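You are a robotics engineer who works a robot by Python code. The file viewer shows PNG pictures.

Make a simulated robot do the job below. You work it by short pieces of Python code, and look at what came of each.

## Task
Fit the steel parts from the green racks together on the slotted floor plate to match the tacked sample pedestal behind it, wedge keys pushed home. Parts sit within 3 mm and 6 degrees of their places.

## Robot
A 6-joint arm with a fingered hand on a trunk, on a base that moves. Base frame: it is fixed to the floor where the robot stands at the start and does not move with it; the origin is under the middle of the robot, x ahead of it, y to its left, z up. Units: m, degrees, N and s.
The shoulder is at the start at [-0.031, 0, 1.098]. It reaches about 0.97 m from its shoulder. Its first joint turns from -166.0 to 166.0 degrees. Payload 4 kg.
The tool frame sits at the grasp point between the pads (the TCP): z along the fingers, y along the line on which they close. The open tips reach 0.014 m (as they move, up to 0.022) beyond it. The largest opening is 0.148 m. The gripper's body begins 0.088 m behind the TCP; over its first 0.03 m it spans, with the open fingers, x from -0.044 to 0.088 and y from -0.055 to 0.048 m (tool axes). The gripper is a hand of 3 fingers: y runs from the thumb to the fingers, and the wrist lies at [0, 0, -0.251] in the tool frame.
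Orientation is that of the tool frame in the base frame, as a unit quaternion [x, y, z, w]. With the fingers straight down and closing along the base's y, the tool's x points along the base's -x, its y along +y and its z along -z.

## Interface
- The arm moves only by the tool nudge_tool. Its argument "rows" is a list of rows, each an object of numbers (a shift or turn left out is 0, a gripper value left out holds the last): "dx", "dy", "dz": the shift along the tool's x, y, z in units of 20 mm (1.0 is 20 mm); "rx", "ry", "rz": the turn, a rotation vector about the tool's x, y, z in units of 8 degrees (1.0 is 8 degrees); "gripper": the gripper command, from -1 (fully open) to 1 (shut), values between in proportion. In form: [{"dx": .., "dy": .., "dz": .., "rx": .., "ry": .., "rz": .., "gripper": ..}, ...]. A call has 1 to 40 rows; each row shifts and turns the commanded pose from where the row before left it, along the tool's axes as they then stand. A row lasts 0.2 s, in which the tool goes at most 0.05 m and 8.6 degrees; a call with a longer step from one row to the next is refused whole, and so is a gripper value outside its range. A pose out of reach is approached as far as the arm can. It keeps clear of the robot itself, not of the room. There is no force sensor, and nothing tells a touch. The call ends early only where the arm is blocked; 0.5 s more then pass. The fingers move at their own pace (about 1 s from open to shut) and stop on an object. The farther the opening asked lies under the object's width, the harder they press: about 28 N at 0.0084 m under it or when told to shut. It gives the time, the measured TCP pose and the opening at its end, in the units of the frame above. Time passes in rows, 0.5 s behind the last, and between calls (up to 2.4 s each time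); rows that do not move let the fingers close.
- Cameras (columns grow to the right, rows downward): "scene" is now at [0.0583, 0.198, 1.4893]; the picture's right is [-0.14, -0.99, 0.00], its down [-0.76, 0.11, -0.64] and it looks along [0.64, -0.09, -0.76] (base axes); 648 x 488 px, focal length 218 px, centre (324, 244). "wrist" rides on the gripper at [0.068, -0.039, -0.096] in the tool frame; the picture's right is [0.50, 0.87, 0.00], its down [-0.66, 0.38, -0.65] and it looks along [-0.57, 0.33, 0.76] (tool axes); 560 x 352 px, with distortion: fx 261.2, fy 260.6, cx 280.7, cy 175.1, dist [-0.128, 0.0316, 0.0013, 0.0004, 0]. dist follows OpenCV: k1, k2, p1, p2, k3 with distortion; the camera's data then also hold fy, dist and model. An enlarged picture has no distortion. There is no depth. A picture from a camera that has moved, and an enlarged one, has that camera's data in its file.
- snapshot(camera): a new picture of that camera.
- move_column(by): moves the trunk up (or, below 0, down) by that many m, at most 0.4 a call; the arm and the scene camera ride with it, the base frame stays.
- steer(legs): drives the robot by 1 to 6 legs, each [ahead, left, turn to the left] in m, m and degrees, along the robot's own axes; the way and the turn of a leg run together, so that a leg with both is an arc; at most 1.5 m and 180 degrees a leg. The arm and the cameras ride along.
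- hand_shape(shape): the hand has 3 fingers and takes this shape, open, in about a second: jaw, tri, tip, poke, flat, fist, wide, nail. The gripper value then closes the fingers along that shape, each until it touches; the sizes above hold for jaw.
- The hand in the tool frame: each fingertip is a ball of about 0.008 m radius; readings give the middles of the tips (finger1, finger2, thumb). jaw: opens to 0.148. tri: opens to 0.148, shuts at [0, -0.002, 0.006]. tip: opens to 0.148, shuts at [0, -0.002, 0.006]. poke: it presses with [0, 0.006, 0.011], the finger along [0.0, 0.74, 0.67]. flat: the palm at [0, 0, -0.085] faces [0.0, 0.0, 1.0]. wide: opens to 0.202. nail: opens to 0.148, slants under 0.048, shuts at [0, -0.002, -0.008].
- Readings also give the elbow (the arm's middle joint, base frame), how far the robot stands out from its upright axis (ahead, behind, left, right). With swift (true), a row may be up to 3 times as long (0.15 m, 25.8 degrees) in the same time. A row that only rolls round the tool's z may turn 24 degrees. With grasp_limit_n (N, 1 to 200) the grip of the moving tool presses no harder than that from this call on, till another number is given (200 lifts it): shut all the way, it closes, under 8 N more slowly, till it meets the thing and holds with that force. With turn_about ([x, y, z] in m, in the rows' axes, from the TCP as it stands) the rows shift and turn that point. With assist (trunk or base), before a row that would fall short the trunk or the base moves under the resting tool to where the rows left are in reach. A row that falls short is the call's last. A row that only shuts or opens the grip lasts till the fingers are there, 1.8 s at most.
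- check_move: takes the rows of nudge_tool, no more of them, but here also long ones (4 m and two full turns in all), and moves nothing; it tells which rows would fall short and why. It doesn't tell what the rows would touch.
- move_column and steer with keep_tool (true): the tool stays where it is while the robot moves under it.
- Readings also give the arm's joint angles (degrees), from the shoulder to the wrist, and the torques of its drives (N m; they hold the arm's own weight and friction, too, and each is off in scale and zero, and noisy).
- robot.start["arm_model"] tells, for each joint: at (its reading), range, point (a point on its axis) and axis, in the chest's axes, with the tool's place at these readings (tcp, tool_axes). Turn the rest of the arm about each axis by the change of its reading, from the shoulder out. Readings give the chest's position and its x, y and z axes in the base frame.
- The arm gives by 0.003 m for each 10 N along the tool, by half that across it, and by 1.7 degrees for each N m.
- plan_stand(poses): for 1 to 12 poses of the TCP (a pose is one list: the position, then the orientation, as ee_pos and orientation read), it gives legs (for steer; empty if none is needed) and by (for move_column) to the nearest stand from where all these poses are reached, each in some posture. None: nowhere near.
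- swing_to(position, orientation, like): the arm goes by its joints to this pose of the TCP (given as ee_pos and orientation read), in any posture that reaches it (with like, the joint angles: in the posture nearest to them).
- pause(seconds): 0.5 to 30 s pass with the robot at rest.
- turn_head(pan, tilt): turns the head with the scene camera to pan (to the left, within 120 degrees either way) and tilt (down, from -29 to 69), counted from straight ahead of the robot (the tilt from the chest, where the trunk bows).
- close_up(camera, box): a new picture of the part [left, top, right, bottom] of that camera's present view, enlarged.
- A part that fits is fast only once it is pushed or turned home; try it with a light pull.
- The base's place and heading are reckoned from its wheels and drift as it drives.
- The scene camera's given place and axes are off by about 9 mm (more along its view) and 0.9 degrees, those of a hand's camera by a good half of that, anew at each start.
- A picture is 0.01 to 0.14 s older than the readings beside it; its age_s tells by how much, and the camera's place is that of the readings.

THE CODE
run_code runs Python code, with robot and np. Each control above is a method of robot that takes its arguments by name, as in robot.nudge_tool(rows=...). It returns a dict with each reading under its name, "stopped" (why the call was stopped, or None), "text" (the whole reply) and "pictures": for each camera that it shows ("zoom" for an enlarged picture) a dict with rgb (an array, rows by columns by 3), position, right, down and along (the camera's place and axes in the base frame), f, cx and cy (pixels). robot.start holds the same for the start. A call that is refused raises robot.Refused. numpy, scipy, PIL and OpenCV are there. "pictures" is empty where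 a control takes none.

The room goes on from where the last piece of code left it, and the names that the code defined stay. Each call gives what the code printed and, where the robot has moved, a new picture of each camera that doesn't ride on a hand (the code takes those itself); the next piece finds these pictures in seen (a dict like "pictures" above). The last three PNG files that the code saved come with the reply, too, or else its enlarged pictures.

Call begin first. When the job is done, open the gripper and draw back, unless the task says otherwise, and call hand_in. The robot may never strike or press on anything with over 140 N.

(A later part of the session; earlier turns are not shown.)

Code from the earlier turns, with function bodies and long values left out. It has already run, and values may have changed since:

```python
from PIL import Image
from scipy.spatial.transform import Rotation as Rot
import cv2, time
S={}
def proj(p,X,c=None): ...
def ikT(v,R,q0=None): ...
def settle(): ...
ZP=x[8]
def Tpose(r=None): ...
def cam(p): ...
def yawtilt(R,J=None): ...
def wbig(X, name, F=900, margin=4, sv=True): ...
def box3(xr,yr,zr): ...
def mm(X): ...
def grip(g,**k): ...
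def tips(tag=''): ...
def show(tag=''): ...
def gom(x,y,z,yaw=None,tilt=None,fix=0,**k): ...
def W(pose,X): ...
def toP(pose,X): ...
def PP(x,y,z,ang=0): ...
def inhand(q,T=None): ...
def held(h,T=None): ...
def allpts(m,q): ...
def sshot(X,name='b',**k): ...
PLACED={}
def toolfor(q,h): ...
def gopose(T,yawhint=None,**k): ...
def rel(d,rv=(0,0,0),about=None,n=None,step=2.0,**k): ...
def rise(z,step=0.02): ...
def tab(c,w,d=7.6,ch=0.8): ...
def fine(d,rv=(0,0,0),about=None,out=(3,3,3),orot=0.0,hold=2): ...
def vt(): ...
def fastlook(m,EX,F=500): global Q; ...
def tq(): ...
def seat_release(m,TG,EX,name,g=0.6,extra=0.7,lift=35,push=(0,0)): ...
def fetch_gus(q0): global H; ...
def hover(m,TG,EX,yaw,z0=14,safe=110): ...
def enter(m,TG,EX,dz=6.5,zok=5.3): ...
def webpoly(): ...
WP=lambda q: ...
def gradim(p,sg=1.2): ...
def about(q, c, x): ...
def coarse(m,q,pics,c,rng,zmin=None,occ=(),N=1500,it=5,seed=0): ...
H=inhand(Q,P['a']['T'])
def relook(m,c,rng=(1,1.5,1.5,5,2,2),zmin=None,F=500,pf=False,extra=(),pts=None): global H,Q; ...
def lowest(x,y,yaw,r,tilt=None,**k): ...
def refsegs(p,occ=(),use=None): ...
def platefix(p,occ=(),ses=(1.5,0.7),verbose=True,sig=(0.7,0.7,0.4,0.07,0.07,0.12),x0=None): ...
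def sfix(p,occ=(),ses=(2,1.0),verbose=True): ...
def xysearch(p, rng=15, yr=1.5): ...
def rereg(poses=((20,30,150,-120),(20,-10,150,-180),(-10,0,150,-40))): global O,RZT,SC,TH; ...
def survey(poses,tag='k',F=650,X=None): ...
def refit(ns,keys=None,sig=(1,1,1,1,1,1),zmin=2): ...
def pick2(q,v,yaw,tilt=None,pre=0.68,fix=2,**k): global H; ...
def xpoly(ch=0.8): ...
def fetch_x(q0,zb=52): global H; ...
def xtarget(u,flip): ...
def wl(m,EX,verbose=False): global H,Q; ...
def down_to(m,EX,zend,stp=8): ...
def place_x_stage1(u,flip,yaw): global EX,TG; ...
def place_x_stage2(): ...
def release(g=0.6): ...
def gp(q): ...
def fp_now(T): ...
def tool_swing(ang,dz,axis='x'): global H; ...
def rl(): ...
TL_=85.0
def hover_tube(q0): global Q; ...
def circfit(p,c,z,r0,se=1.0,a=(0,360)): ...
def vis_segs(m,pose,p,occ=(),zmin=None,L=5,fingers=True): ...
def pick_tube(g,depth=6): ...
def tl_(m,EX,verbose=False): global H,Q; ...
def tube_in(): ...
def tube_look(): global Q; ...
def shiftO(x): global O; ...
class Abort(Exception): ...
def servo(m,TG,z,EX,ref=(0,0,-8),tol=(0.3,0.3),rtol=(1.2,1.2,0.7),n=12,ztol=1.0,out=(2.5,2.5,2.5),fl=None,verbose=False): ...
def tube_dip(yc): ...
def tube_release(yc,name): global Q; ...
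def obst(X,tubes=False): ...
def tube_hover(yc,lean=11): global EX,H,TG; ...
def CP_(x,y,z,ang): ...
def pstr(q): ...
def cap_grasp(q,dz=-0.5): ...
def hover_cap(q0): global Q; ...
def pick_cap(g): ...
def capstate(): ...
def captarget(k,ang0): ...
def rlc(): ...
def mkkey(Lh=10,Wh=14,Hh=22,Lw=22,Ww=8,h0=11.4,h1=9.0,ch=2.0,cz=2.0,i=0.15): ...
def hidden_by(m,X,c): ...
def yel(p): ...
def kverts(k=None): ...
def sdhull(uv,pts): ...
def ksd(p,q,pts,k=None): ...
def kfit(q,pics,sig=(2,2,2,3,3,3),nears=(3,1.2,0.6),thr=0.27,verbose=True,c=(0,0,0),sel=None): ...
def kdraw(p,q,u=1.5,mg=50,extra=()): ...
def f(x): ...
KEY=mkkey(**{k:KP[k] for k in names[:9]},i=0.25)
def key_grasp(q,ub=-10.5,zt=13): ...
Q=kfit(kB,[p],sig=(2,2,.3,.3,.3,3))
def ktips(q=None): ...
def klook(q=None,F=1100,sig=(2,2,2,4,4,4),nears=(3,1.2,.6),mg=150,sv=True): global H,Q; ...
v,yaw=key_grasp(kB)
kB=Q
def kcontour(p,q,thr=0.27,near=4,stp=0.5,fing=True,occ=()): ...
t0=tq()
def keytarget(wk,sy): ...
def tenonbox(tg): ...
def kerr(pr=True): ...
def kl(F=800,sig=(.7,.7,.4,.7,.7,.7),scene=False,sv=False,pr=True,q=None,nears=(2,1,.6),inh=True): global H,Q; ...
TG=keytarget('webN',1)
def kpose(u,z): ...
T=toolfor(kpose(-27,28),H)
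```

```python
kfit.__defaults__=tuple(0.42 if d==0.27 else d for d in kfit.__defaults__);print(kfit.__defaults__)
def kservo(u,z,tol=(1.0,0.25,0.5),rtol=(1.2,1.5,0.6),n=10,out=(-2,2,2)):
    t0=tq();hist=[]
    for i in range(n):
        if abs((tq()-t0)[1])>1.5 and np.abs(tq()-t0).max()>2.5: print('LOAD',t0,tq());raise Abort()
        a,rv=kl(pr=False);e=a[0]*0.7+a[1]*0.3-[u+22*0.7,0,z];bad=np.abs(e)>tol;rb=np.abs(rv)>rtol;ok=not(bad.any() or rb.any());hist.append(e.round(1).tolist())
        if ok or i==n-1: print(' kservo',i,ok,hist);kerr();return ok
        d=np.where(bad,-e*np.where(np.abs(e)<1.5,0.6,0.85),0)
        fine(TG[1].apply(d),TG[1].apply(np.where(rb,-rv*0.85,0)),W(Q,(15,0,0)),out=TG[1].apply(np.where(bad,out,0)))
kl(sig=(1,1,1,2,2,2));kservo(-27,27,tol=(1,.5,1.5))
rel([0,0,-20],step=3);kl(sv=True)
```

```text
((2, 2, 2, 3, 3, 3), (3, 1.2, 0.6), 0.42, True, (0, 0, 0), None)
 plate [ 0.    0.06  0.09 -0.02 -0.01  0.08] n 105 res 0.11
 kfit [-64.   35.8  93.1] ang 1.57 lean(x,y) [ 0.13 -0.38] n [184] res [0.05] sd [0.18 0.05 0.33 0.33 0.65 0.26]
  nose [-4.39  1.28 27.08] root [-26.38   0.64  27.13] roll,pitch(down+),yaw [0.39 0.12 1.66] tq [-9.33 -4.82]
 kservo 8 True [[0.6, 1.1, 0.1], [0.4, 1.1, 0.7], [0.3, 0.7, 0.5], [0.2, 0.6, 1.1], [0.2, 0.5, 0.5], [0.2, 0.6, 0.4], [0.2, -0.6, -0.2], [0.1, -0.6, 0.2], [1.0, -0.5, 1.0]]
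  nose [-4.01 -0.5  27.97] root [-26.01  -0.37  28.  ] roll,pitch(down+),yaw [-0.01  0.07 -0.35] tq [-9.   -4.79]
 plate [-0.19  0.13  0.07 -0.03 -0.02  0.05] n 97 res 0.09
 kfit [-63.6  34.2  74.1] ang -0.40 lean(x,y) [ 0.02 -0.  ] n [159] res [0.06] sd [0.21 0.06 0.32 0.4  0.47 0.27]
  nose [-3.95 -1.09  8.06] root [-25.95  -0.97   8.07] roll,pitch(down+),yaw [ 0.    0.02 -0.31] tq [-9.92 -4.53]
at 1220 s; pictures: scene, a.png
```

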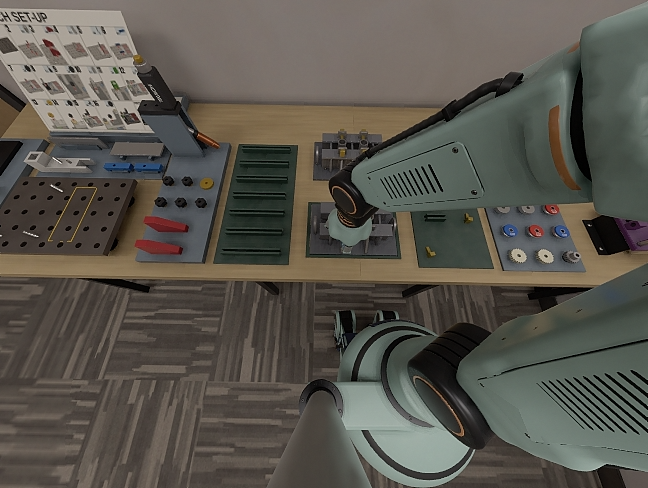

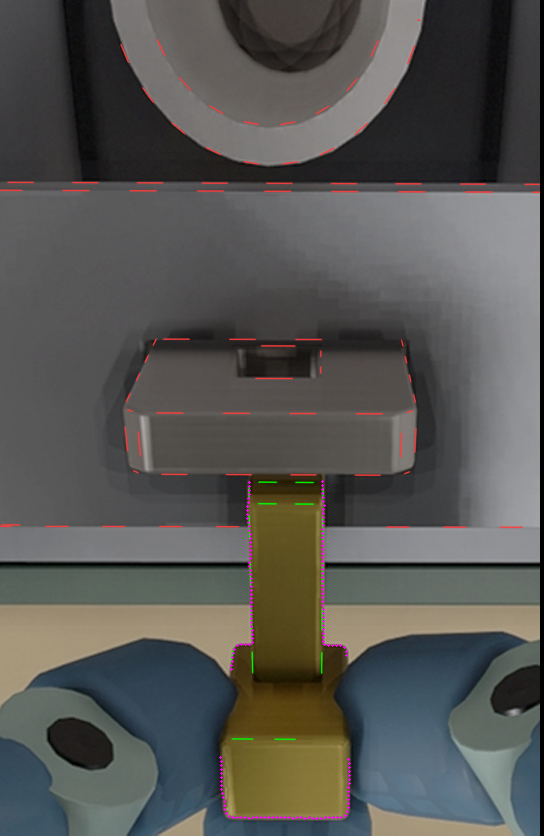

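```python
rel(TG[1].apply([0,1,-5]),step=1.5)
ok=kservo(-25.5,1.5,tol=(1,.3,.5),n=14)
kl(sv=True);ktips()
```

```text
kservo 3 True [[-0.5, 0.6, 2.2], [-0.6, 0.7, -0.2], [-0.6, 0.8, -0.5], [-0.6, -0.0, 0.3]]
  nose [-4.1   0.    1.84] root [-26.1   -0.17   1.7 ] roll,pitch(down+),yaw [ 0.02 -0.35  0.43] tq [-9.73 -4.53]
 plate [-0.58  0.13  0.06 -0.02  0.02  0.05] n 94 res 0.1
 kfit [-63.7  35.   67.7] ang 0.36 lean(x,y) [-0.37 -0.03] n [148] res [0.03] sd [0.22 0.05 0.32 0.29 0.47 0.27]
  nose [-4.11  0.    1.89] root [-26.11  -0.17   1.75] roll,pitch(down+),yaw [ 0.03 -0.37  0.45] tq [-9.73 -4.53]
 tips in key (u,n,z) [[-5.2, -11.4, 15.1], [-16.2, 0.7, 14.7], [-4.5, 12.3, 14.2]]
at 1225 s; pictures: scene, a.png
```

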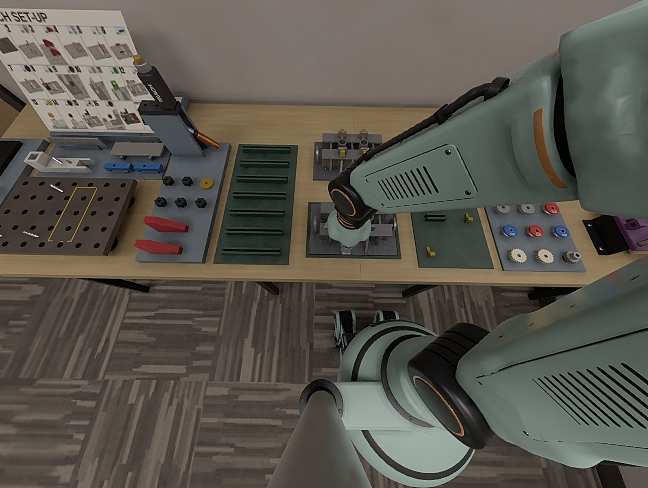

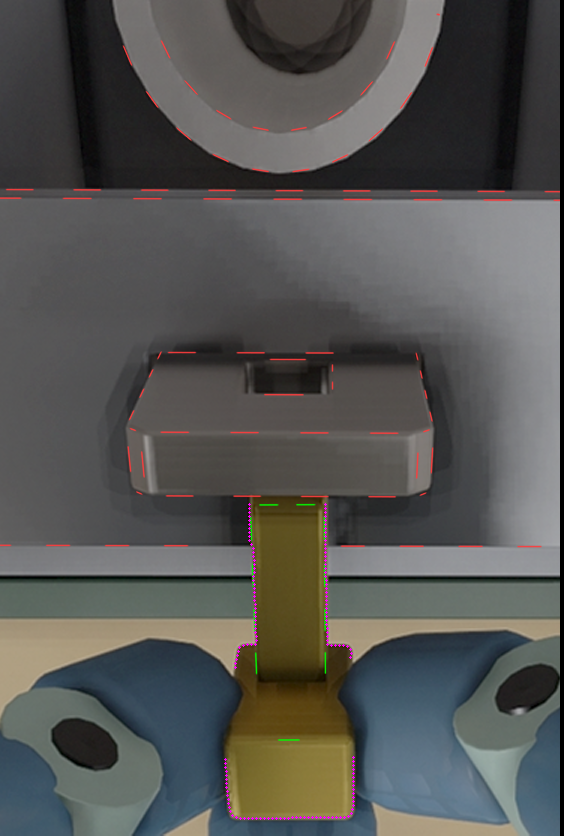

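```python
def kfeed(steps,zt=1.0):
    t0=tq()
    for d in steps:
        a0,_=kerr(False);n=-np.clip(a0[:,1].mean(),-1,1)*0.6 if abs(a0[:,1].mean())>0.3 else 0;dz=np.clip(zt-a0[:,2].mean(),-1,1)*0.6
        rel(TG[1].apply([d,n,dz]),step=1);a,rv=kl(pr=False);kerr()
        if a[1,0]-a0[1,0]<d-1.8 or np.abs(rv).max()>4 or abs((tq()-t0)[1])>2: print('not following');return False
    return True
kfeed((3,3,3,4,4));kl(sv=True);ktips()
```

```text
nose [-1.78  0.03  0.66] root [-23.78  -0.13   0.52] roll,pitch(down+),yaw [-0.08 -0.36  0.43] tq [-10.28  -4.25]
  nose [1.33 0.25 0.83] root [-20.67   0.15   0.81] roll,pitch(down+),yaw [ 0.11 -0.06  0.25] tq [-10.42  -4.26]
  nose [3.82 0.29 0.54] root [-18.18   0.25   0.57] roll,pitch(down+),yaw [-0.01  0.09  0.12] tq [-10.35  -4.33]
  nose [8.92 0.67 1.6 ] root [-13.08   0.55   1.56] roll,pitch(down+),yaw [ 0.1  -0.11  0.32] tq [-10.81  -4.35]
  nose [12.53 -0.1   2.14] root [-9.47 -0.35  2.02] roll,pitch(down+),yaw [-0.03 -0.32  0.65] tq [-10.99  -4.31]
 plate [-0.18  0.4   0.44 -0.07  0.03  0.13] n 107 res 0.11
 kfit [-47.1  34.7  68. ] ang 0.70 lean(x,y) [-0.36  0.29] n [100] res [0.03] sd [0.13 0.09 0.25 0.54 0.61 0.39]
  nose [12.54 -0.12  2.17] root [-9.45 -0.42  2.03] roll,pitch(down+),yaw [-0.29 -0.36  0.79] tq [-10.99  -4.31]
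 tips in key (u,n,z) [[-5.0, -12.5, 13.3], [-17.0, 0.5, 13.8], [-5.2, 12.1, 13.4]]
at 1232 s; pictures: scene, a.png
```

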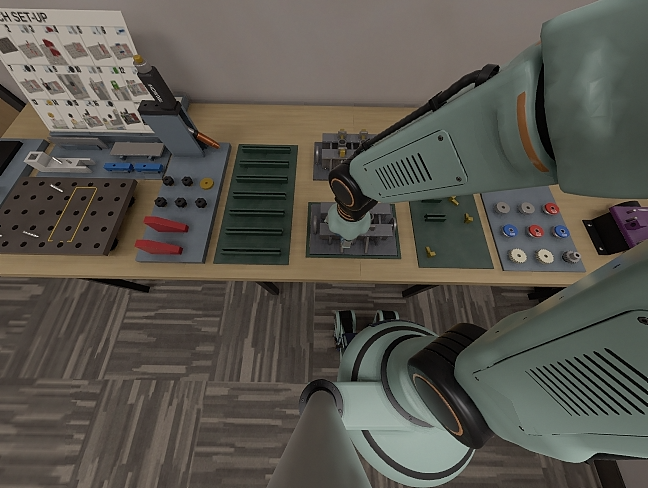

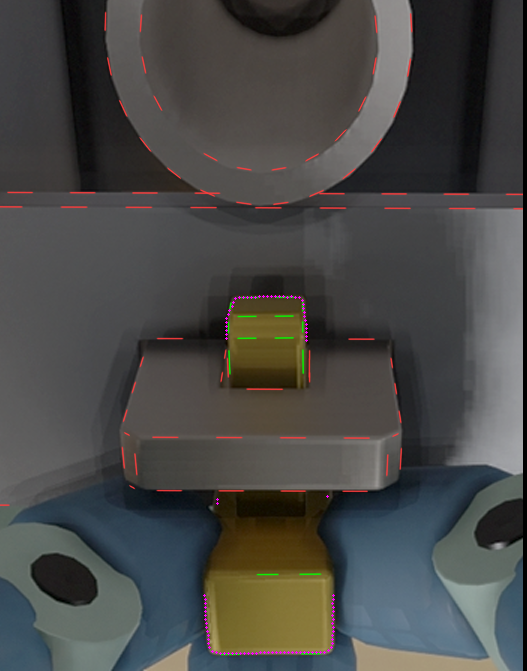

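```python
t0=tq();rel(TG[1].apply([1.5,0,-1.2]),step=1);kl();qk=Q
grip(0.7);settle();tips();print(tq()-t0)
rel(TG[1].apply([-2,0,0]),step=1);grip(0.38);settle();tips();print(tq()-t0)
kl(q=qk,sig=(2,1,2,3,3,3),nears=(3,2,1,.6),inh=False,sv=True);ktips(TG)
```

```text
plate [ 0.44  0.47  0.38 -0.07  0.05  0.16] n 110 res 0.11
 kfit [-45.9  34.7  65.5] ang 0.86 lean(x,y) [0.08 0.51] n [107] res [0.03] sd [0.14 0.08 0.25 0.5  0.6  0.36]
  nose [13.77 -0.07 -0.55] root [-8.23 -0.43 -0.52] roll,pitch(down+),yaw [-0.51  0.09  0.95] tq [-10.9   -4.38]
 tri w 0.0221 [[15.6, 8.6, 5.8], [-16.0, 9.8, 6.3], [-0.8, -18.8, 6.2]]
[ 0.26 -0.13]
 tri w 0.0456 [[26.0, 15.0, 5.6], [-27.0, 16.1, 5.5], [0.0, -31.4, 5.4]]
[ 0.56 -0.09]
 plate [ 0.4   0.39  0.57 -0.03  0.04  0.15] n 103 res 0.12
 kfit [-45.4  34.6  65.7] ang 1.00 lean(x,y) [0.07 1.05] n [144] res [0.05] sd [0.29 0.05 0.64 0.48 1.59 0.24]
  nose [14.23 -0.18 -0.38] root [-7.77 -0.6  -0.34] roll,pitch(down+),yaw [-1.05  0.08  1.09] tq [-10.43  -4.4 ]
 tips in key (u,n,z) [[-7.8, -26.6, 13.9], [-54.3, -1.3, 10.4], [-7.5, 26.6, 14.1]]
at 1237 s; pictures: scene, a.png
```

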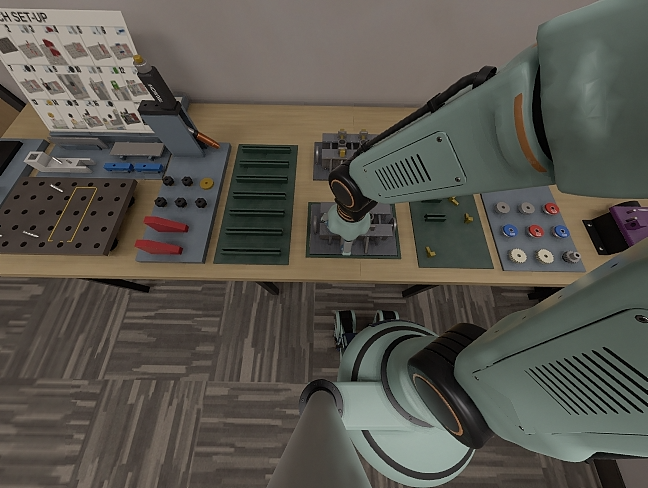

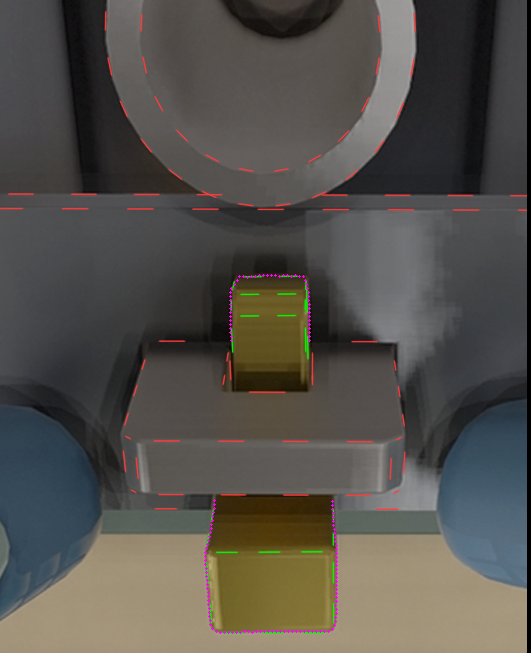

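```python
qk=Q;yaw=np.degrees(np.arctan2(*TG[1].apply([1,0,0])[[1,0]]))-210
v=W(TG,(1.0,0,11.5+6))[0];t0=tq()
gom(*mm(v),yaw,step=0.003,astep=2,fix=1);settle();show();print(tq()-t0)
kl(q=qk,sig=(2,1,2,3,3,3),nears=(3,2,1,.6),inh=False,sv=False);ktips(TG);qk=Q
for g in (0.5,0.6):
    grip(g);settle();ktips(TG);kl(q=qk,sig=(4,1,1,2,2,2),nears=(5,3,2,1,.6),inh=False,sv=True,pr=False);kerr();qk=Q
```

```text
t 1240.1  [-36.6  35.5  83.7] yaw -210.18 tilt [-0.04 -0.04] w 0.0456 J [-26.6, 5.8, 0.0, 130.9, -6.9, 35.5, 152.8]
[-1.72 -0.11]
 plate [ 0.03  0.05  0.35 -0.    0.07  0.18] n 116 res 0.09
 kfit [-45.1  34.6  65.7] ang 0.95 lean(x,y) [-0.5   0.81] n [130] res [0.05] sd [0.34 0.05 0.26 0.49 2.54 0.33]
  nose [14.53 -0.19 -0.08] root [-7.47 -0.59 -0.27] roll,pitch(down+),yaw [-0.82 -0.5   1.04] tq [-12.15  -4.51]
 tips in key (u,n,z) [[16.0, -25.7, 12.1], [-30.4, -0.1, 12.1], [16.8, 27.5, 12.2]]
 tips in key (u,n,z) [[14.6, -24.4, 11.6], [-25.5, 1.1, 11.0], [13.9, 24.3, 11.7]]
  nose [17.34 -0.18  0.27] root [-4.65 -0.68 -0.18] roll,pitch(down+),yaw [-1.49 -1.21  1.28] tq [-11.98  -4.55]
 tips in key (u,n,z) [[10.9, -18.0, 12.9], [-18.2, -0.0, 13.9], [12.0, 19.6, 12.7]]
  nose [17.57 -0.12  0.26] root [-4.42 -0.57 -0.35] roll,pitch(down+),yaw [-1.5  -1.61  1.15] tq [-12.01  -4.51]
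at 1243 s; pictures: scene, a.png
```

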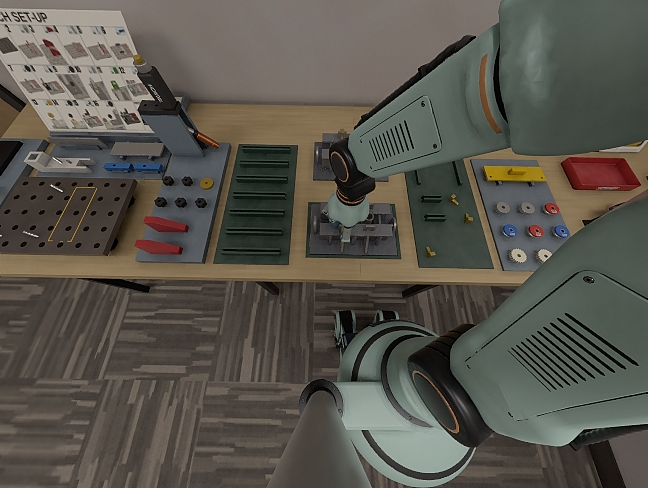

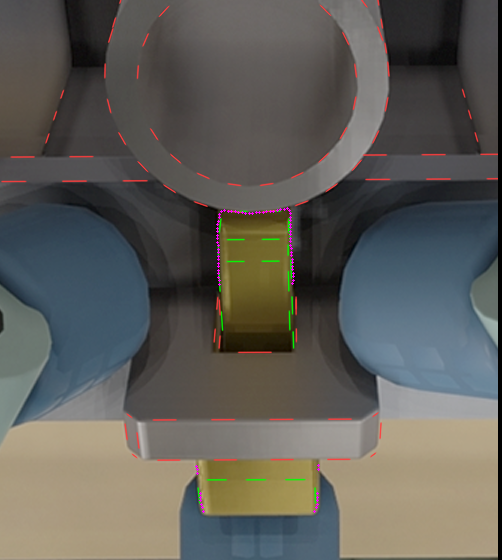

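```python
def tubehull(k): 
    an=np.linspace(0,2*np.pi,24,endpoint=False);return W(PLACED[k][1],[(13.5*np.cos(a),13.5*np.sin(a),z) for a in an for z in(TL_-25,TL_)])
def ksel(tg):
    def sel(p,cur,U):
        c=cam(p);sc=p['f']/((cur[0]-c[0])@c[1][:,2]*1000);ok=np.ones(len(U),bool)
        if toP(tg,c[0])[0]>0: ok&=sdhull(proj(p,tenonbox(tg),c),U)/sc>0.6
        if toP(tg,c[0])[0]>30: ok&=sdhull(proj(p,tubehull('tL' if tg[0][1]>0 else 'tR'),c),U)/sc>0.6
        return ok
    return sel
def kl(F=800,sig=(.7,.7,.4,.7,.7,.7),scene=False,sv=False,pr=True,q=None,nears=(2,1,.6),inh=True):
    global Q,H
    q0=q or held(H);p=wbig(np.r_[allpts(KEY,q0),W(TG,[(u,n,z) for u in(-15,45) for n in(-22,22) for z in(0,)]),tenonbox(TG)],'a',F,sv=False)
    x=platefix(p,[(KEY,q0)],verbose=pr,sig=(1.2,1.2,.6,.07,.07,.12));q0=q or held(H,p['T']);ps=[p]
    if scene:
        b=sshot(np.r_[allpts(KEY,q0),box3((-.06,.06),(-.06,.06),(ZP,ZP+.09))],margin=2);sfix(b,[(KEY,q0)]);ps.append(b)
    Q=kfit(q0,ps,sig=sig,nears=nears,c=(-5,0,12),sel=ksel(TG),verbose=pr)
    if inh: H=inhand(Q,p['T'])
    if sv:
        ims=[kdraw(p,Q,1.5,60,extra=np.r_[tenonbox(TG),W(TG,[(35,20,0),(35,-20,0)])])]+([kdraw(b,Q,4,80)] if scene else [])
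        Hh=max(i.shape[0] for i in ims);Image.fromarray(np.hstack([np.pad(i,((0,Hh-i.shape[0]),(0,4),(0,0))) for i in ims])).save('a.png')
    return kerr(pr)
def kflat(u=0,**k): return kl(q=kpose(u,0),sig=(4,1,.1,.2,.1,2),nears=(4,2,1,.6),inh=False,**k)
kflat(-1)
grip(1.0,grasp_limit_n=15);settle();tips();ktips(TG);kflat(0,sv=True)
```

```text
plate [ 0.36  0.33  0.08 -0.04 -0.04  0.09] n 113 res 0.11
 kfit [-37.6  34.9  66. ] ang 0.27 lean(x,y) [-0.    0.03] n [100] res [0.03] sd [0.12 0.07 0.1  0.19 0.1  0.26]
  nose [22.05 -0.1  -0.01] root [ 0.05 -0.24 -0.01] roll,pitch(down+),yaw [-0.03 -0.    0.36] tq [-12.01  -4.51]
 tri w 0.0253 [[13.0, 4.7, 2.8], [-15.6, 8.6, 4.8], [0.5, -17.2, 3.6]]
 tips in key (u,n,z) [[9.7, -10.3, 14.8], [-17.0, 0.6, 12.8], [9.9, 14.9, 14.0]]
 plate [ 0.3   0.76  0.3  -0.06  0.04 -0.07] n 78 res 0.09
 kfit [-39.   35.1  66. ] ang -0.15 lean(x,y) [-0.    0.02] n [90] res [0.05] sd [0.13 0.08 0.1  0.2  0.1  0.27]
  nose [20.67 -0.05 -0.01] root [-1.33 -0.03 -0.01] roll,pitch(down+),yaw [-0.02 -0.   -0.06] tq [-11.61  -3.95]
at 1245 s; pictures: scene, a.png
```

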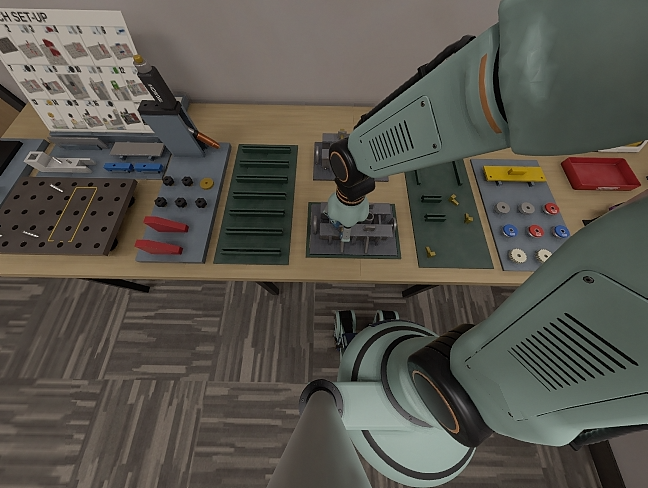

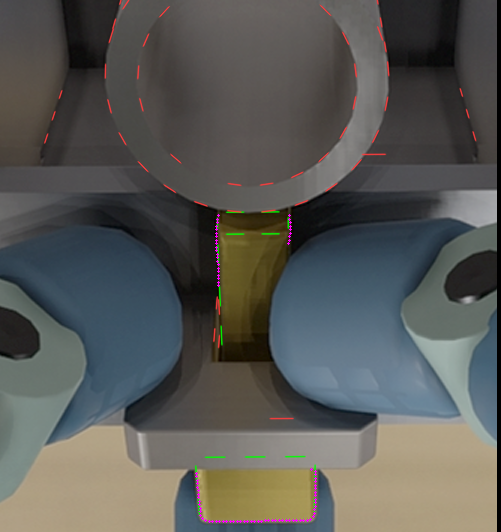

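```python
grip(0.4);settle();tips();kflat(0)
rel([0,0,25],step=4);rise(135)
def sideview(tg,name,F=1500):
    # camera in the plane of the tenon's outer face
    c=mm(tg[0]);gom(c[0],c[1],132,-117,step=0.02,fix=1);settle()
    p=wbig(W(tg,[(u,n,z) for u in(-18,26) for n in(-20,20) for z in(-2,26)]),name,F);print(mm(cam(p)[0]));return p
p=sideview(TG,'sv')
```

```text
tri w 0.0439 [[26.2, 14.7, 6.4], [-25.8, 14.7, 6.0], [0.1, -29.8, 5.8]]
 plate [ 0.05  0.03  0.4  -0.02  0.07  0.18] n 120 res 0.11
 kfit [-37.7  34.9  66. ] ang 0.36 lean(x,y) [-0.    0.04] n [102] res [0.05] sd [0.14 0.06 0.1  0.19 0.1  0.23]
  nose [21.88 -0.11  0.01] root [-0.12 -0.29  0.01] roll,pitch(down+),yaw [-0.04 -0.    0.45] tq [-12.17  -4.44]
[-36.8 119.9 233.4]
at 1253 s; pictures: scene, sv.png
```

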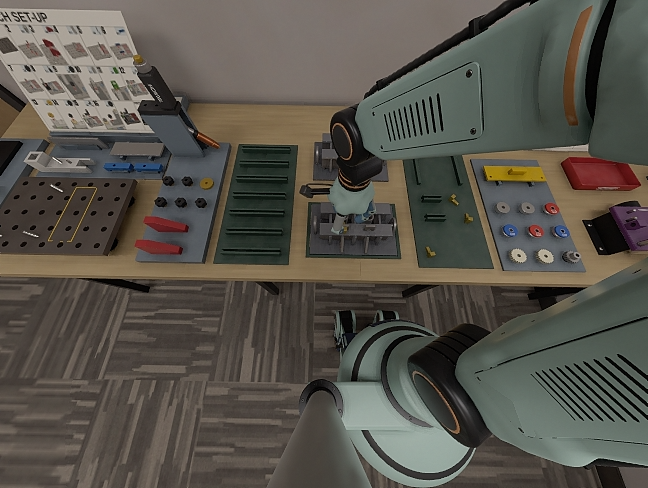

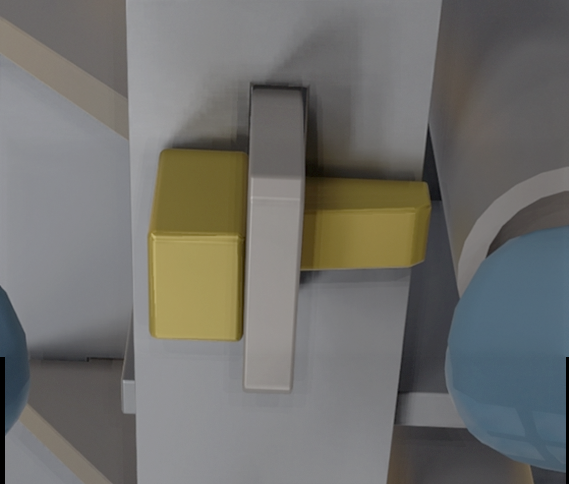

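```python
KEYS={'NL':Q}
def hoverkey(q0):
    global Q
    v,yaw=key_grasp(q0);grip(0.55)
    rise(150);gom(*(mm(v)*[1,1,0]+[0,0,150]),yaw,step=0.025);gom(*(mm(v)+[0,0,30]),yaw,step=0.015,fix=1);settle();show();tips()
    p=wbig(np.r_[allpts(KEY,q0),W(q0,[(-18,14,0),(-18,-14,0),(28,0,0)])],'a',1000,sv=False)
    Q=kfit(q0,[p],sig=(6,6,.3,.3,.3,12),nears=(9,6,4,2,1,.6),thr=0.33);Image.fromarray(kdraw(p,Q,1.2,150)).save('a.png');return Q
def pickkey(q):
    v,yaw=key_grasp(q)
    gom(*mm(v),yaw,step=0.006,fix=2);settle();show();klook(q,sig=(1,1,.3,.3,.3,2));q=Q
    f=toP(q,Tpose()[0]+Tpose()[1].apply(np.array(S['r']['fingertips'])))
    if abs(f[:,1].mean())>1.5 or abs(f[:,0].mean()+10.5)>1.5: print('off centre',f.mean(0));return
    grip(1.0,grasp_limit_n=12);settle();tips();klook(q,nears=(4,3,2,1,.6))
    rel([0,0,8],step=2);tips();klook(nears=(3,2,1,.6));rel([0,0,30],step=5);tips();klook()
kC=hoverkey(PP(38,-362,-1.5,-5))
```

```text
t 1262.1  [  28.3 -360.2   47.6] yaw -215.06 tilt [-0.17 -0.45] w 0.0326 J [33.5, 21.2, 0.0, 114.1, 8.3, 37.1, 85.9]
 tri w 0.0326 [[21.7, 12.0, 6.2], [-20.9, 11.3, 6.0], [-0.2, -24.8, 6.2]]
 kfit [  37.6 -363.    -1.3] ang -7.43 lean(x,y) [-0.01  0.06] n [243] res [0.07] sd [0.11 0.06 0.21 0.23 0.27 0.19]
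at 1262 s; pictures: scene, a.png
```

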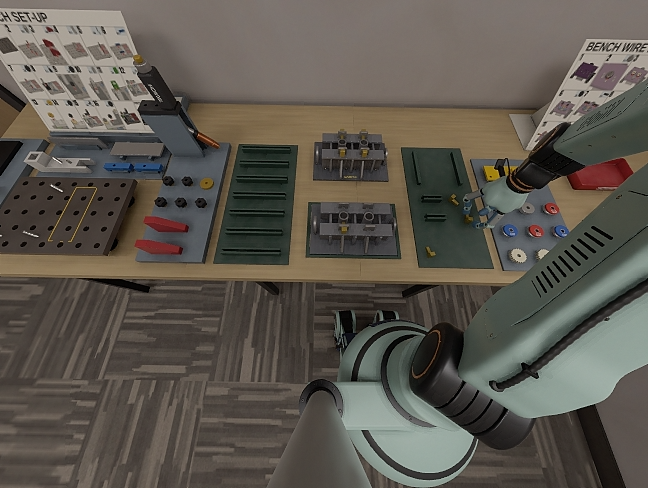

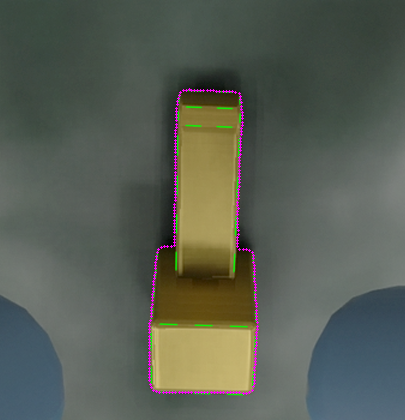

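```python
pickkey(kC)
```

```text
t 1265.0  [  27.1 -360.4   18.4] yaw -217.73 tilt [-0.05 -0.29] w 0.0326 J [33.3, 24.6, 0.0, 114.7, 9.1, 33.3, 87.8]
 kfit [  37.3 -363.    -1.7] ang -7.05 lean(x,y) [0.12 0.16] n [233] res [0.06] sd [0.12 0.04 0.19 0.21 0.28 0.19]
 tips in key (u,n,z) [[2.1, -20.1, 13.9], [-34.1, 2.2, 14.0], [2.1, 22.7, 14.1]]
off centre [-9.97    1.6076 13.9913]
at 1265 s; pictures: scene, a.png
```

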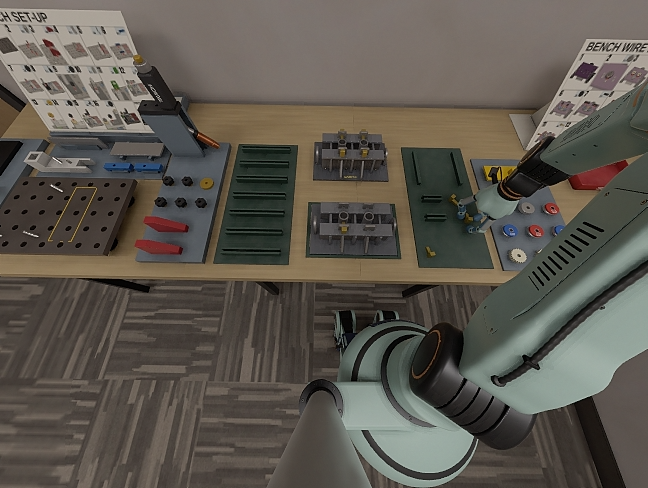

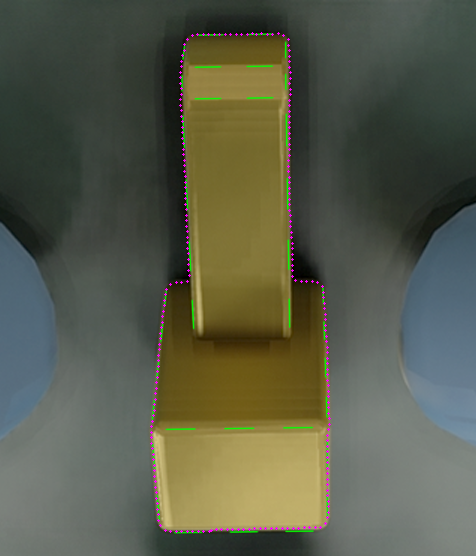

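```python
def pickkey(q,go_=True):
    v,yaw=key_grasp(q)
    if go_: gom(*mm(v),yaw,step=0.006,fix=2);settle();show()
    for i in range(4):
        klook(q,sig=(1,1,.3,.3,.3,2));q=Q
        e=toP(q,Tpose()[0]+Tpose()[1].apply(np.array(S['r']['fingertips']))).mean(0)-[-10.5,0,13.3]
        if np.abs(e).max()<0.9: break
        fine(-q[1].apply(e)*0.8,out=(2,2,2))
    else: print('off centre',e);return
    grip(0.6);grip(1.0,grasp_limit_n=12);settle();tips();klook(q,nears=(4,3,2,1,.6))
    rel([0,0,8],step=2);tips();klook(nears=(3,2,1,.6));rel([0,0,30],step=5);tips();klook()
pickkey(Q,False)
```

```text
kfit [  37.2 -363.    -1.9] ang -7.05 lean(x,y) [0.21 0.23] n [233] res [0.06] sd [0.12 0.04 0.18 0.2  0.28 0.19]
 tips in key (u,n,z) [[2.3, -20.1, 14.1], [-34.0, 2.2, 14.1], [2.2, 22.7, 14.3]]
 kfit [  37.  -363.1   -2.1] ang -7.25 lean(x,y) [ 0.24 -0.04] n [233] res [0.06] sd [0.13 0.04 0.19 0.19 0.28 0.15]
 tips in key (u,n,z) [[1.5, -22.1, 14.3], [-34.8, 0.2, 14.1], [1.4, 20.7, 14.3]]
 kfit [  37.1 -363.3   -2.2] ang -7.19 lean(x,y) [0.32 0.  ] n [235] res [0.05] sd [0.12 0.04 0.18 0.2  0.28 0.19]
 tips in key (u,n,z) [[1.4, -21.0, 13.3], [-34.9, 1.3, 13.1], [1.3, 21.8, 13.3]]
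 tri w 0.0117 [[11.1, 8.3, 6.0], [-5.3, 3.3, 4.0], [-0.2, -14.8, 4.8]]
 kfit [  36.5 -363.3   -1.3] ang -10.04 lean(x,y) [3.01 0.88] n [181] res [0.04] sd [0.2  0.06 0.32 0.34 0.82 0.27]
 tips in key (u,n,z) [[-5.2, -12.8, 11.9], [-17.4, -0.8, 13.5], [-4.5, 12.9, 13.8]]
 tri w 0.0107 [[11.1, 8.3, 6.0], [-4.6, 2.0, 3.7], [0.3, -13.6, 5.0]]
 kfit [  35.2 -362.9    7.2] ang -11.01 lean(x,y) [5.96 0.36] n [183] res [0.05] sd [0.22 0.06 0.38 0.34 0.78 0.27]
 tips in key (u,n,z) [[-5.3, -12.8, 11.7], [-16.6, -0.2, 13.1], [-5.1, 11.6, 13.3]]
 tri w 0.0109 [[11.1, 8.3, 6.0], [-4.6, 2.0, 3.7], [0.3, -13.6, 5.0]]
 kfit [  35.6 -364.2   36.8] ang -10.90 lean(x,y) [ 5.7  -1.06] n [183] res [0.06] sd [0.19 0.09 0.36 0.65 0.68 0.38]
 tips in key (u,n,z) [[-5.0, -12.8, 12.5], [-16.3, -0.1, 13.7], [-4.8, 11.6, 13.6]]
at 1273 s; pictures: scene, a.png
```

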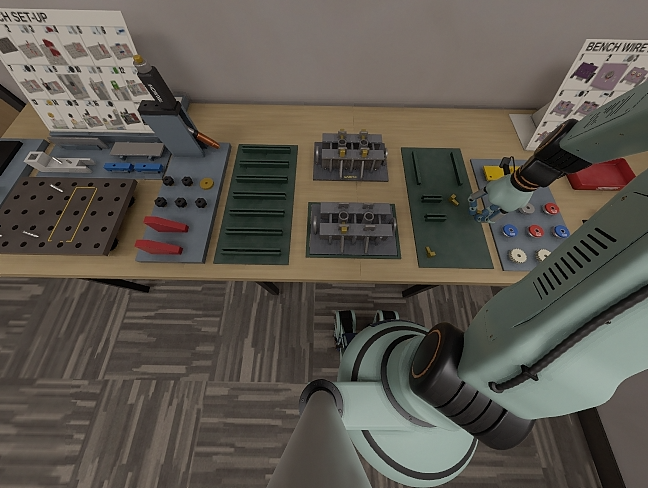

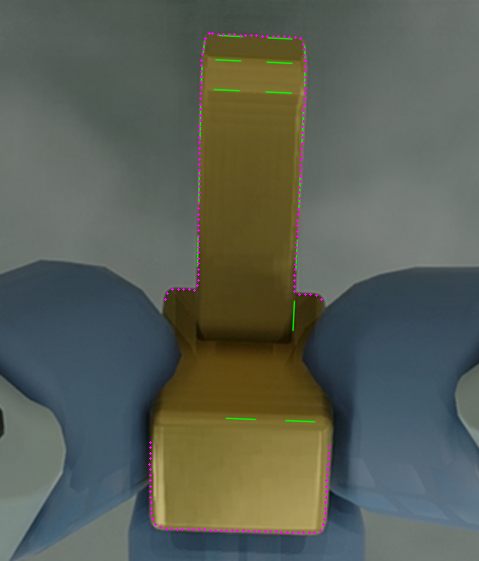

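```python
def carrykey(wk,sy):
    global TG
    TG=keytarget(wk,sy);print(pstr(TG));yh=-210 if wk=='webN' else -30
    for u,z in((-27,28),(-27,1.5)):
        T=toolfor(kpose(u,z),H);print(mm(T[0]),yawtilt(T[1]),ikT(*T))
    T=toolfor(kpose(-27,28),H);c=mm(T[0])
    rise(150);gom(c[0],-150,150,yh,step=0.025);gopose((T[0]+[0,0,.03],T[1]),yh,step=0.025);gopose(T,yh,step=0.01);settle();show();tips()
    kl(sig=(1,1,1,2,2,2),nears=(3,2,1,.6));a,rv=kl(sig=(1,1,1,2,2,2),sv=True)
    return a,rv
def alignkey():
    a,rv=kerr(False)
    rel(TG[1].apply([-26.5-a[1,0],-a[:,1].mean(),8-a[:,2].mean()]),TG[1].apply(-rv),W(Q,(11,0,0)),step=3);a,rv=kl()
    rel(TG[1].apply([0,-a[:,1].mean(),3-a[:,2].mean()]),step=1.5)
    ok=kservo(-25.5,1.3,tol=(1,.3,.5),n=14);kl(sv=True);ktips();return ok
a,rv=carrykey('webN',-1)
if abs(a[0,0]+5)<2.5 and np.abs(rv).max()<4: alignkey()
```

```text
[-37.7 -34.9  66. ] ang -0.09 lean(x,y) [0. 0.]
[-76.5 -35.2 111.9] (np.float64(-207.0047438315101), array([ 0.0175, -6.1178,  0.    ])) (array([-19.5,  -9.5,   0. , 144.3,  -9.6,  31.4, 144.8]), 0.0)
[-76.5 -35.2  85.4] (np.float64(-207.0047438315101), array([ 0.0175, -6.1178,  0.    ])) (array([-19.2,  -5.3,   0. , 146. , -11.5,  25.5, 146.6]), 0.0)
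 t 1279.8  [-77.8 -34.8 112.8] yaw -207.18 tilt [ 0.16 -6.04] w 0.0104 J [-19.4, -9.8, 0.0, 144.4, -9.2, 31.6, 144.5]
 tri w 0.0104 [[10.8, 6.8, 5.3], [-3.9, 1.7, 3.9], [0.1, -15.3, 4.8]]
 plate [ 0.22  0.35  0.29  0.01 -0.04  0.04] n 97 res 0.11
 kfit [-65.4 -33.6  94.7] ang 0.25 lean(x,y) [ 0.02 -0.08] n [180] res [0.08] sd [0.18 0.08 0.35 0.57 0.65 0.35]
  nose [-5.63  1.35 28.66] root [-27.63   1.22  28.67] roll,pitch(down+),yaw [0.08 0.02 0.34] tq [-7.53 -4.84]
 plate [ 0.23  0.41  0.36  0.02 -0.04  0.02] n 100 res 0.13
 kfit [-65.4 -33.5  94.8] ang 0.22 lean(x,y) [ 0.05 -0.1 ] n [180] res [0.08] sd [0.18 0.08 0.35 0.59 0.64 0.36]
  nose [-5.62  1.39 28.75] root [-27.62   1.28  28.77] roll,pitch(down+),yaw [0.1  0.05 0.31] tq [-7.53 -4.84]
 plate [ 0.05  0.17  0.31 -0.03  0.    0.08] n 96 res 0.1
 kfit [-65.2 -35.1  73.3] ang 0.31 lean(x,y) [-0.01 -0.2 ] n [168] res [0.06] sd [0.16 0.06 0.27 0.43 0.47 0.27]
  nose [-5.49 -0.16  7.34] root [-27.49  -0.32   7.33] roll,pitch(down+),yaw [ 0.2  -0.01  0.41] tq [-8.31 -4.13]
 kservo 1 True [[-1.1, -0.2, 1.0], [-0.5, -0.1, 0.5]]
  nose [-4.05 -0.08  1.82] root [-26.05  -0.27   1.73] roll,pitch(down+),yaw [ 0.17 -0.23  0.49] tq [-8.67 -4.25]
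 plate [ 0.6   0.66  0.55 -0.01  0.02  0.1 ] n 101 res 0.08
 kfit [-63.8 -35.1  67.7] ang 0.40 lean(x,y) [-0.31 -0.18] n [144] res [0.05] sd [0.21 0.06 0.32 0.44 0.46 0.28]
  nose [-4.06 -0.08  1.79] root [-26.06  -0.27   1.67] roll,pitch(down+),yaw [ 0.18 -0.31  0.49] tq [-8.67 -4.25]
 tips in key (u,n,z) [[-5.5, -12.4, 13.7], [-16.8, -1.1, 13.6], [-4.8, 12.1, 14.3]]
at 1284 s; pictures: scene, a.png
```

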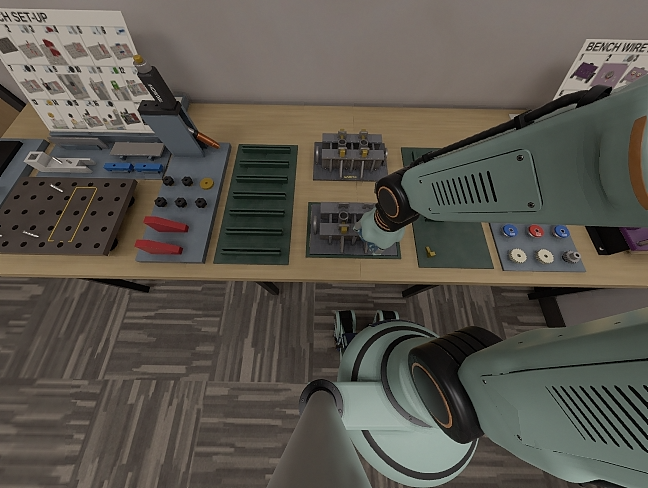

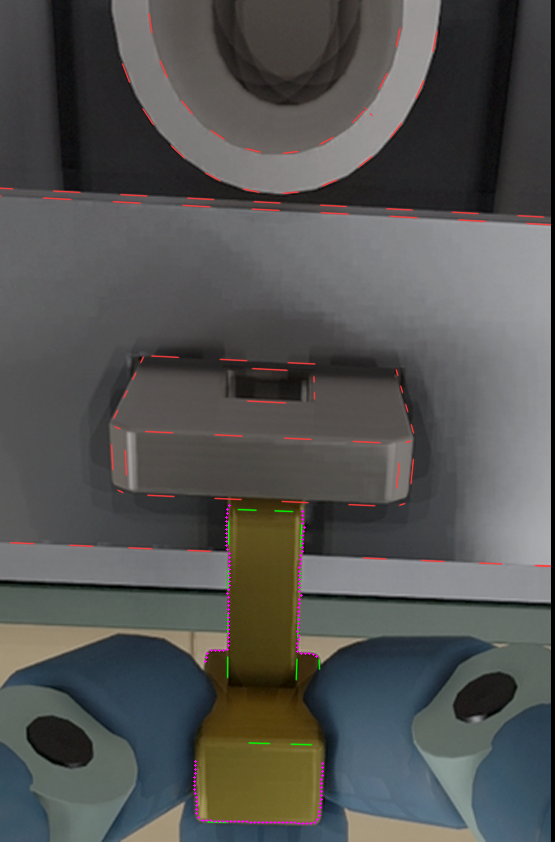

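```python
def letgo():
    t0=tq();a,_=kerr(False);rel(TG[1].apply([np.clip(-8.5-a[1,0],0,2),0,-np.clip(a[1,2]-0.3,0,1.5)]),step=1);kl(pr=False);a,_=kerr();qk=Q
    grip(0.7);settle();tips();print(tq()-t0)
    rel(TG[1].apply([-2,0,0]),step=1);grip(0.38);settle();tips();print(tq()-t0)
    return kflat(a[1,0],sv=True)
if kfeed((3,3,3,4,3.5)): letgo();ktips(TG)
else: kl(sv=True)
```

```text
nose [-1.44 -1.16  1.4 ] root [-23.44  -1.31   1.27] roll,pitch(down+),yaw [ 0.14 -0.34  0.4 ] tq [-8.46 -4.29]
  nose [1.81 0.45 0.74] root [-20.19   0.31   0.72] roll,pitch(down+),yaw [ 0.03 -0.06  0.36] tq [-8.89 -4.22]
  nose [3.75 0.39 0.33] root [-18.25   0.24   0.42] roll,pitch(down+),yaw [-0.14  0.24  0.37] tq [-9.   -4.21]
  nose [8.33 0.45 2.22] root [-13.67   0.25   2.21] roll,pitch(down+),yaw [-0.34 -0.01  0.51] tq [-9.15 -4.43]
  nose [12.16 -0.1   1.98] root [-9.83 -0.56  1.87] roll,pitch(down+),yaw [ 0.01 -0.28  1.2 ] tq [-9.19 -4.31]
  nose [13.2   0.01  0.95] root [-8.8  -0.44  0.79] roll,pitch(down+),yaw [ 0.01 -0.4   1.19] tq [-9.15 -4.11]
 tri w 0.0214 [[16.5, 10.5, 6.1], [-16.6, 9.0, 4.9], [0.0, -18.8, 6.4]]
[0.22 0.02]
 tri w 0.0472 [[26.1, 16.1, 6.0], [-26.9, 15.2, 6.0], [0.0, -31.0, 5.7]]
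[0.3 0.2]
 plate [ 0.08  0.15  0.08 -0.05  0.04  0.14] n 104 res 0.12
 kfit [-45.9 -35.2  66. ] ang 1.27 lean(x,y) [ 0.02 -0.01] n [144] res [0.11] sd [0.08 0.06 0.1  0.2  0.1  0.24]
  nose [13.81  0.13 -0.05] root [-8.19 -0.4  -0.04] roll,pitch(down+),yaw [0.01 0.02 1.37] tq [-8.89 -4.11]
 tips in key (u,n,z) [[-6.4, -27.9, 14.9], [-52.9, -2.9, 10.0], [-8.2, 25.9, 15.2]]
at 1296 s; pictures: scene, a.png
```

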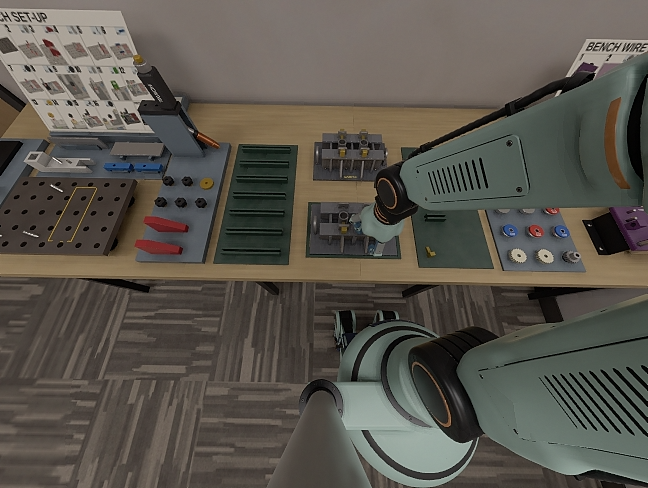

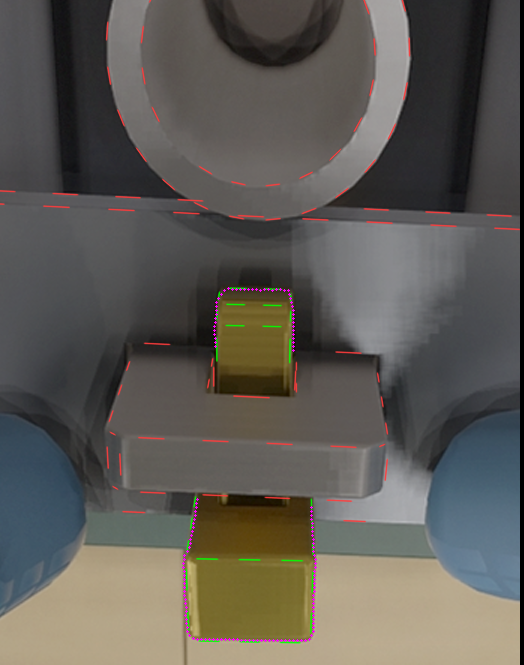

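```python
def pushkey(u0=2.0):
    yaw=np.degrees(np.arctan2(*TG[1].apply([1,0,0])[[1,0]]))-210
    if yaw<-262: yaw+=360
    v=W(TG,(u0,0,11.5+6))[0];t0=tq()
    gom(*mm(v),yaw,step=0.003,astep=2,fix=1);settle();show();print(tq()-t0);ktips(TG)
    grip(0.5);settle();grip(0.6);settle();ktips(TG);kflat(-1,pr=False);kerr()
    grip(1.0,grasp_limit_n=15);settle();ktips(TG);kflat(0,pr=False);kerr()
    grip(0.4);settle();tips();kflat(0,sv=True)
    r=np.linalg.norm(np.array(S['r']['fingertips'])[:,:2],axis=1)*1000
    if r.min()>27: rel([0,0,25],step=4);rise(135)
pushkey();KEYS['NR']=Q;p=sideview(TG,'sv')
```

```text
t 1298.8  [-36.1 -36.3  83.3] yaw -210.36 tilt [-0.54  0.19] w 0.0472 J [-15.2, 2.6, 0.0, 135.0, -4.9, 34.3, 140.1]
[-2.22 -0.38]
 tips in key (u,n,z) [[16.0, -28.6, 11.5], [-29.3, -1.1, 11.4], [17.2, 25.3, 11.3]]
 tips in key (u,n,z) [[12.4, -21.8, 10.6], [-21.0, -1.2, 11.3], [13.0, 18.2, 11.1]]
  nose [22.03 -0.07 -0.01] root [ 0.03 -0.17 -0.01] roll,pitch(down+),yaw [ 0.   -0.    0.27] tq [-11.22  -4.37]
 tips in key (u,n,z) [[9.0, -8.8, 14.0], [-17.4, -1.2, 10.7], [9.1, 10.5, 12.8]]
  nose [20.79 -0.15 -0.02] root [-1.21 -0.04 -0.02] roll,pitch(down+),yaw [ 0.02  0.   -0.29] tq [-10.87  -4.01]
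 tri w 0.0443 [[25.7, 15.1, 6.5], [-27.5, 15.7, 5.9], [0.0, -29.9, 5.5]]
 plate [0.45 0.62 0.51 0.04 0.06 0.17] n 121 res 0.14
 kfit [-37.8 -35.1  66. ] ang 0.30 lean(x,y) [ 0.   -0.06] n [94] res [0.05] sd [0.14 0.06 0.1  0.19 0.1  0.27]
  nose [21.9  -0.07 -0.01] root [-0.1  -0.22 -0.01] roll,pitch(down+),yaw [0.06 0.   0.39] tq [-11.05  -4.45]
[-37.9  50.9 232.5]
at 1313 s; pictures: scene, a.png, sv.png
```

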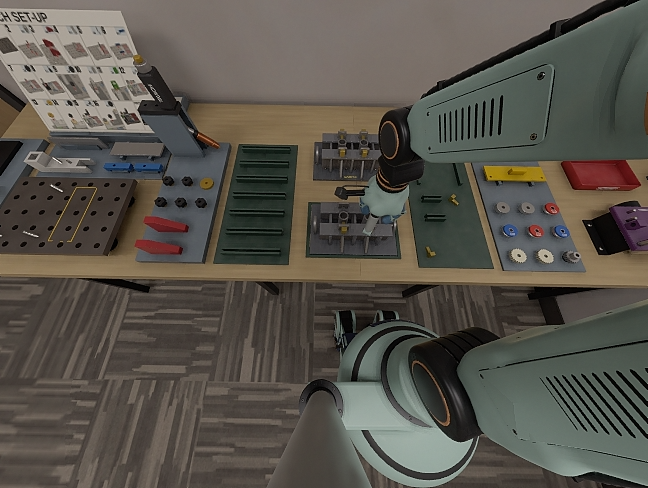

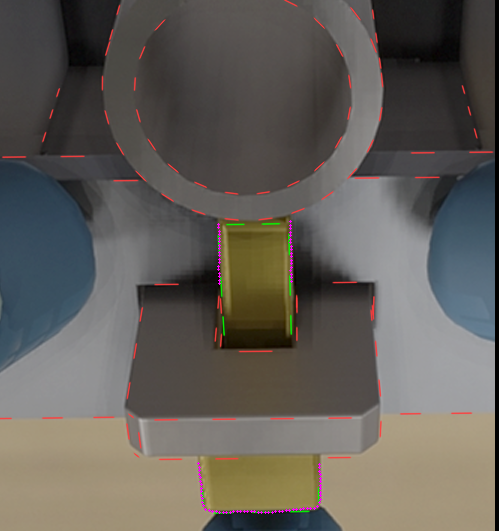

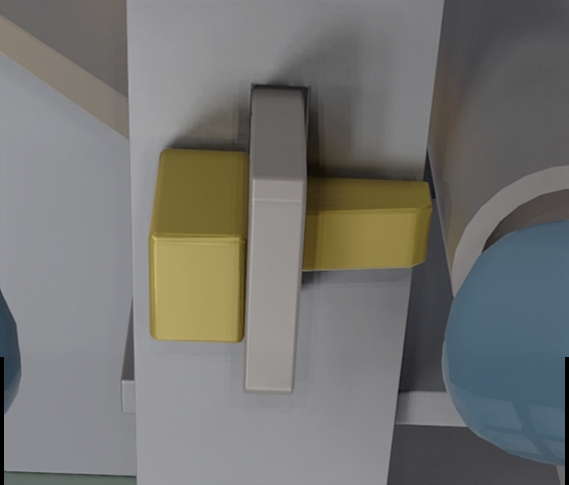

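```python
kD=hoverkey(PP(108,-329,-1.5,-142))
```

```text
t 1321.2  [ 116.3 -322.9   48.3] yaw 7.84 tilt [-0.05 -0.09] w 0.0334 J [24.5, 27.4, 0.0, 100.8, 5.3, 43.7, -125.2]
 tri w 0.0334 [[20.6, 13.0, 6.4], [-20.6, 11.9, 5.8], [0.3, -24.3, 6.4]]
 kfit [ 107.4 -330.5   -1.4] ang -136.98 lean(x,y) [ 0.21 -0.13] n [244] res [0.06] sd [0.11 0.04 0.21 0.19 0.27 0.15]
at 1321 s; pictures: scene, a.png
```

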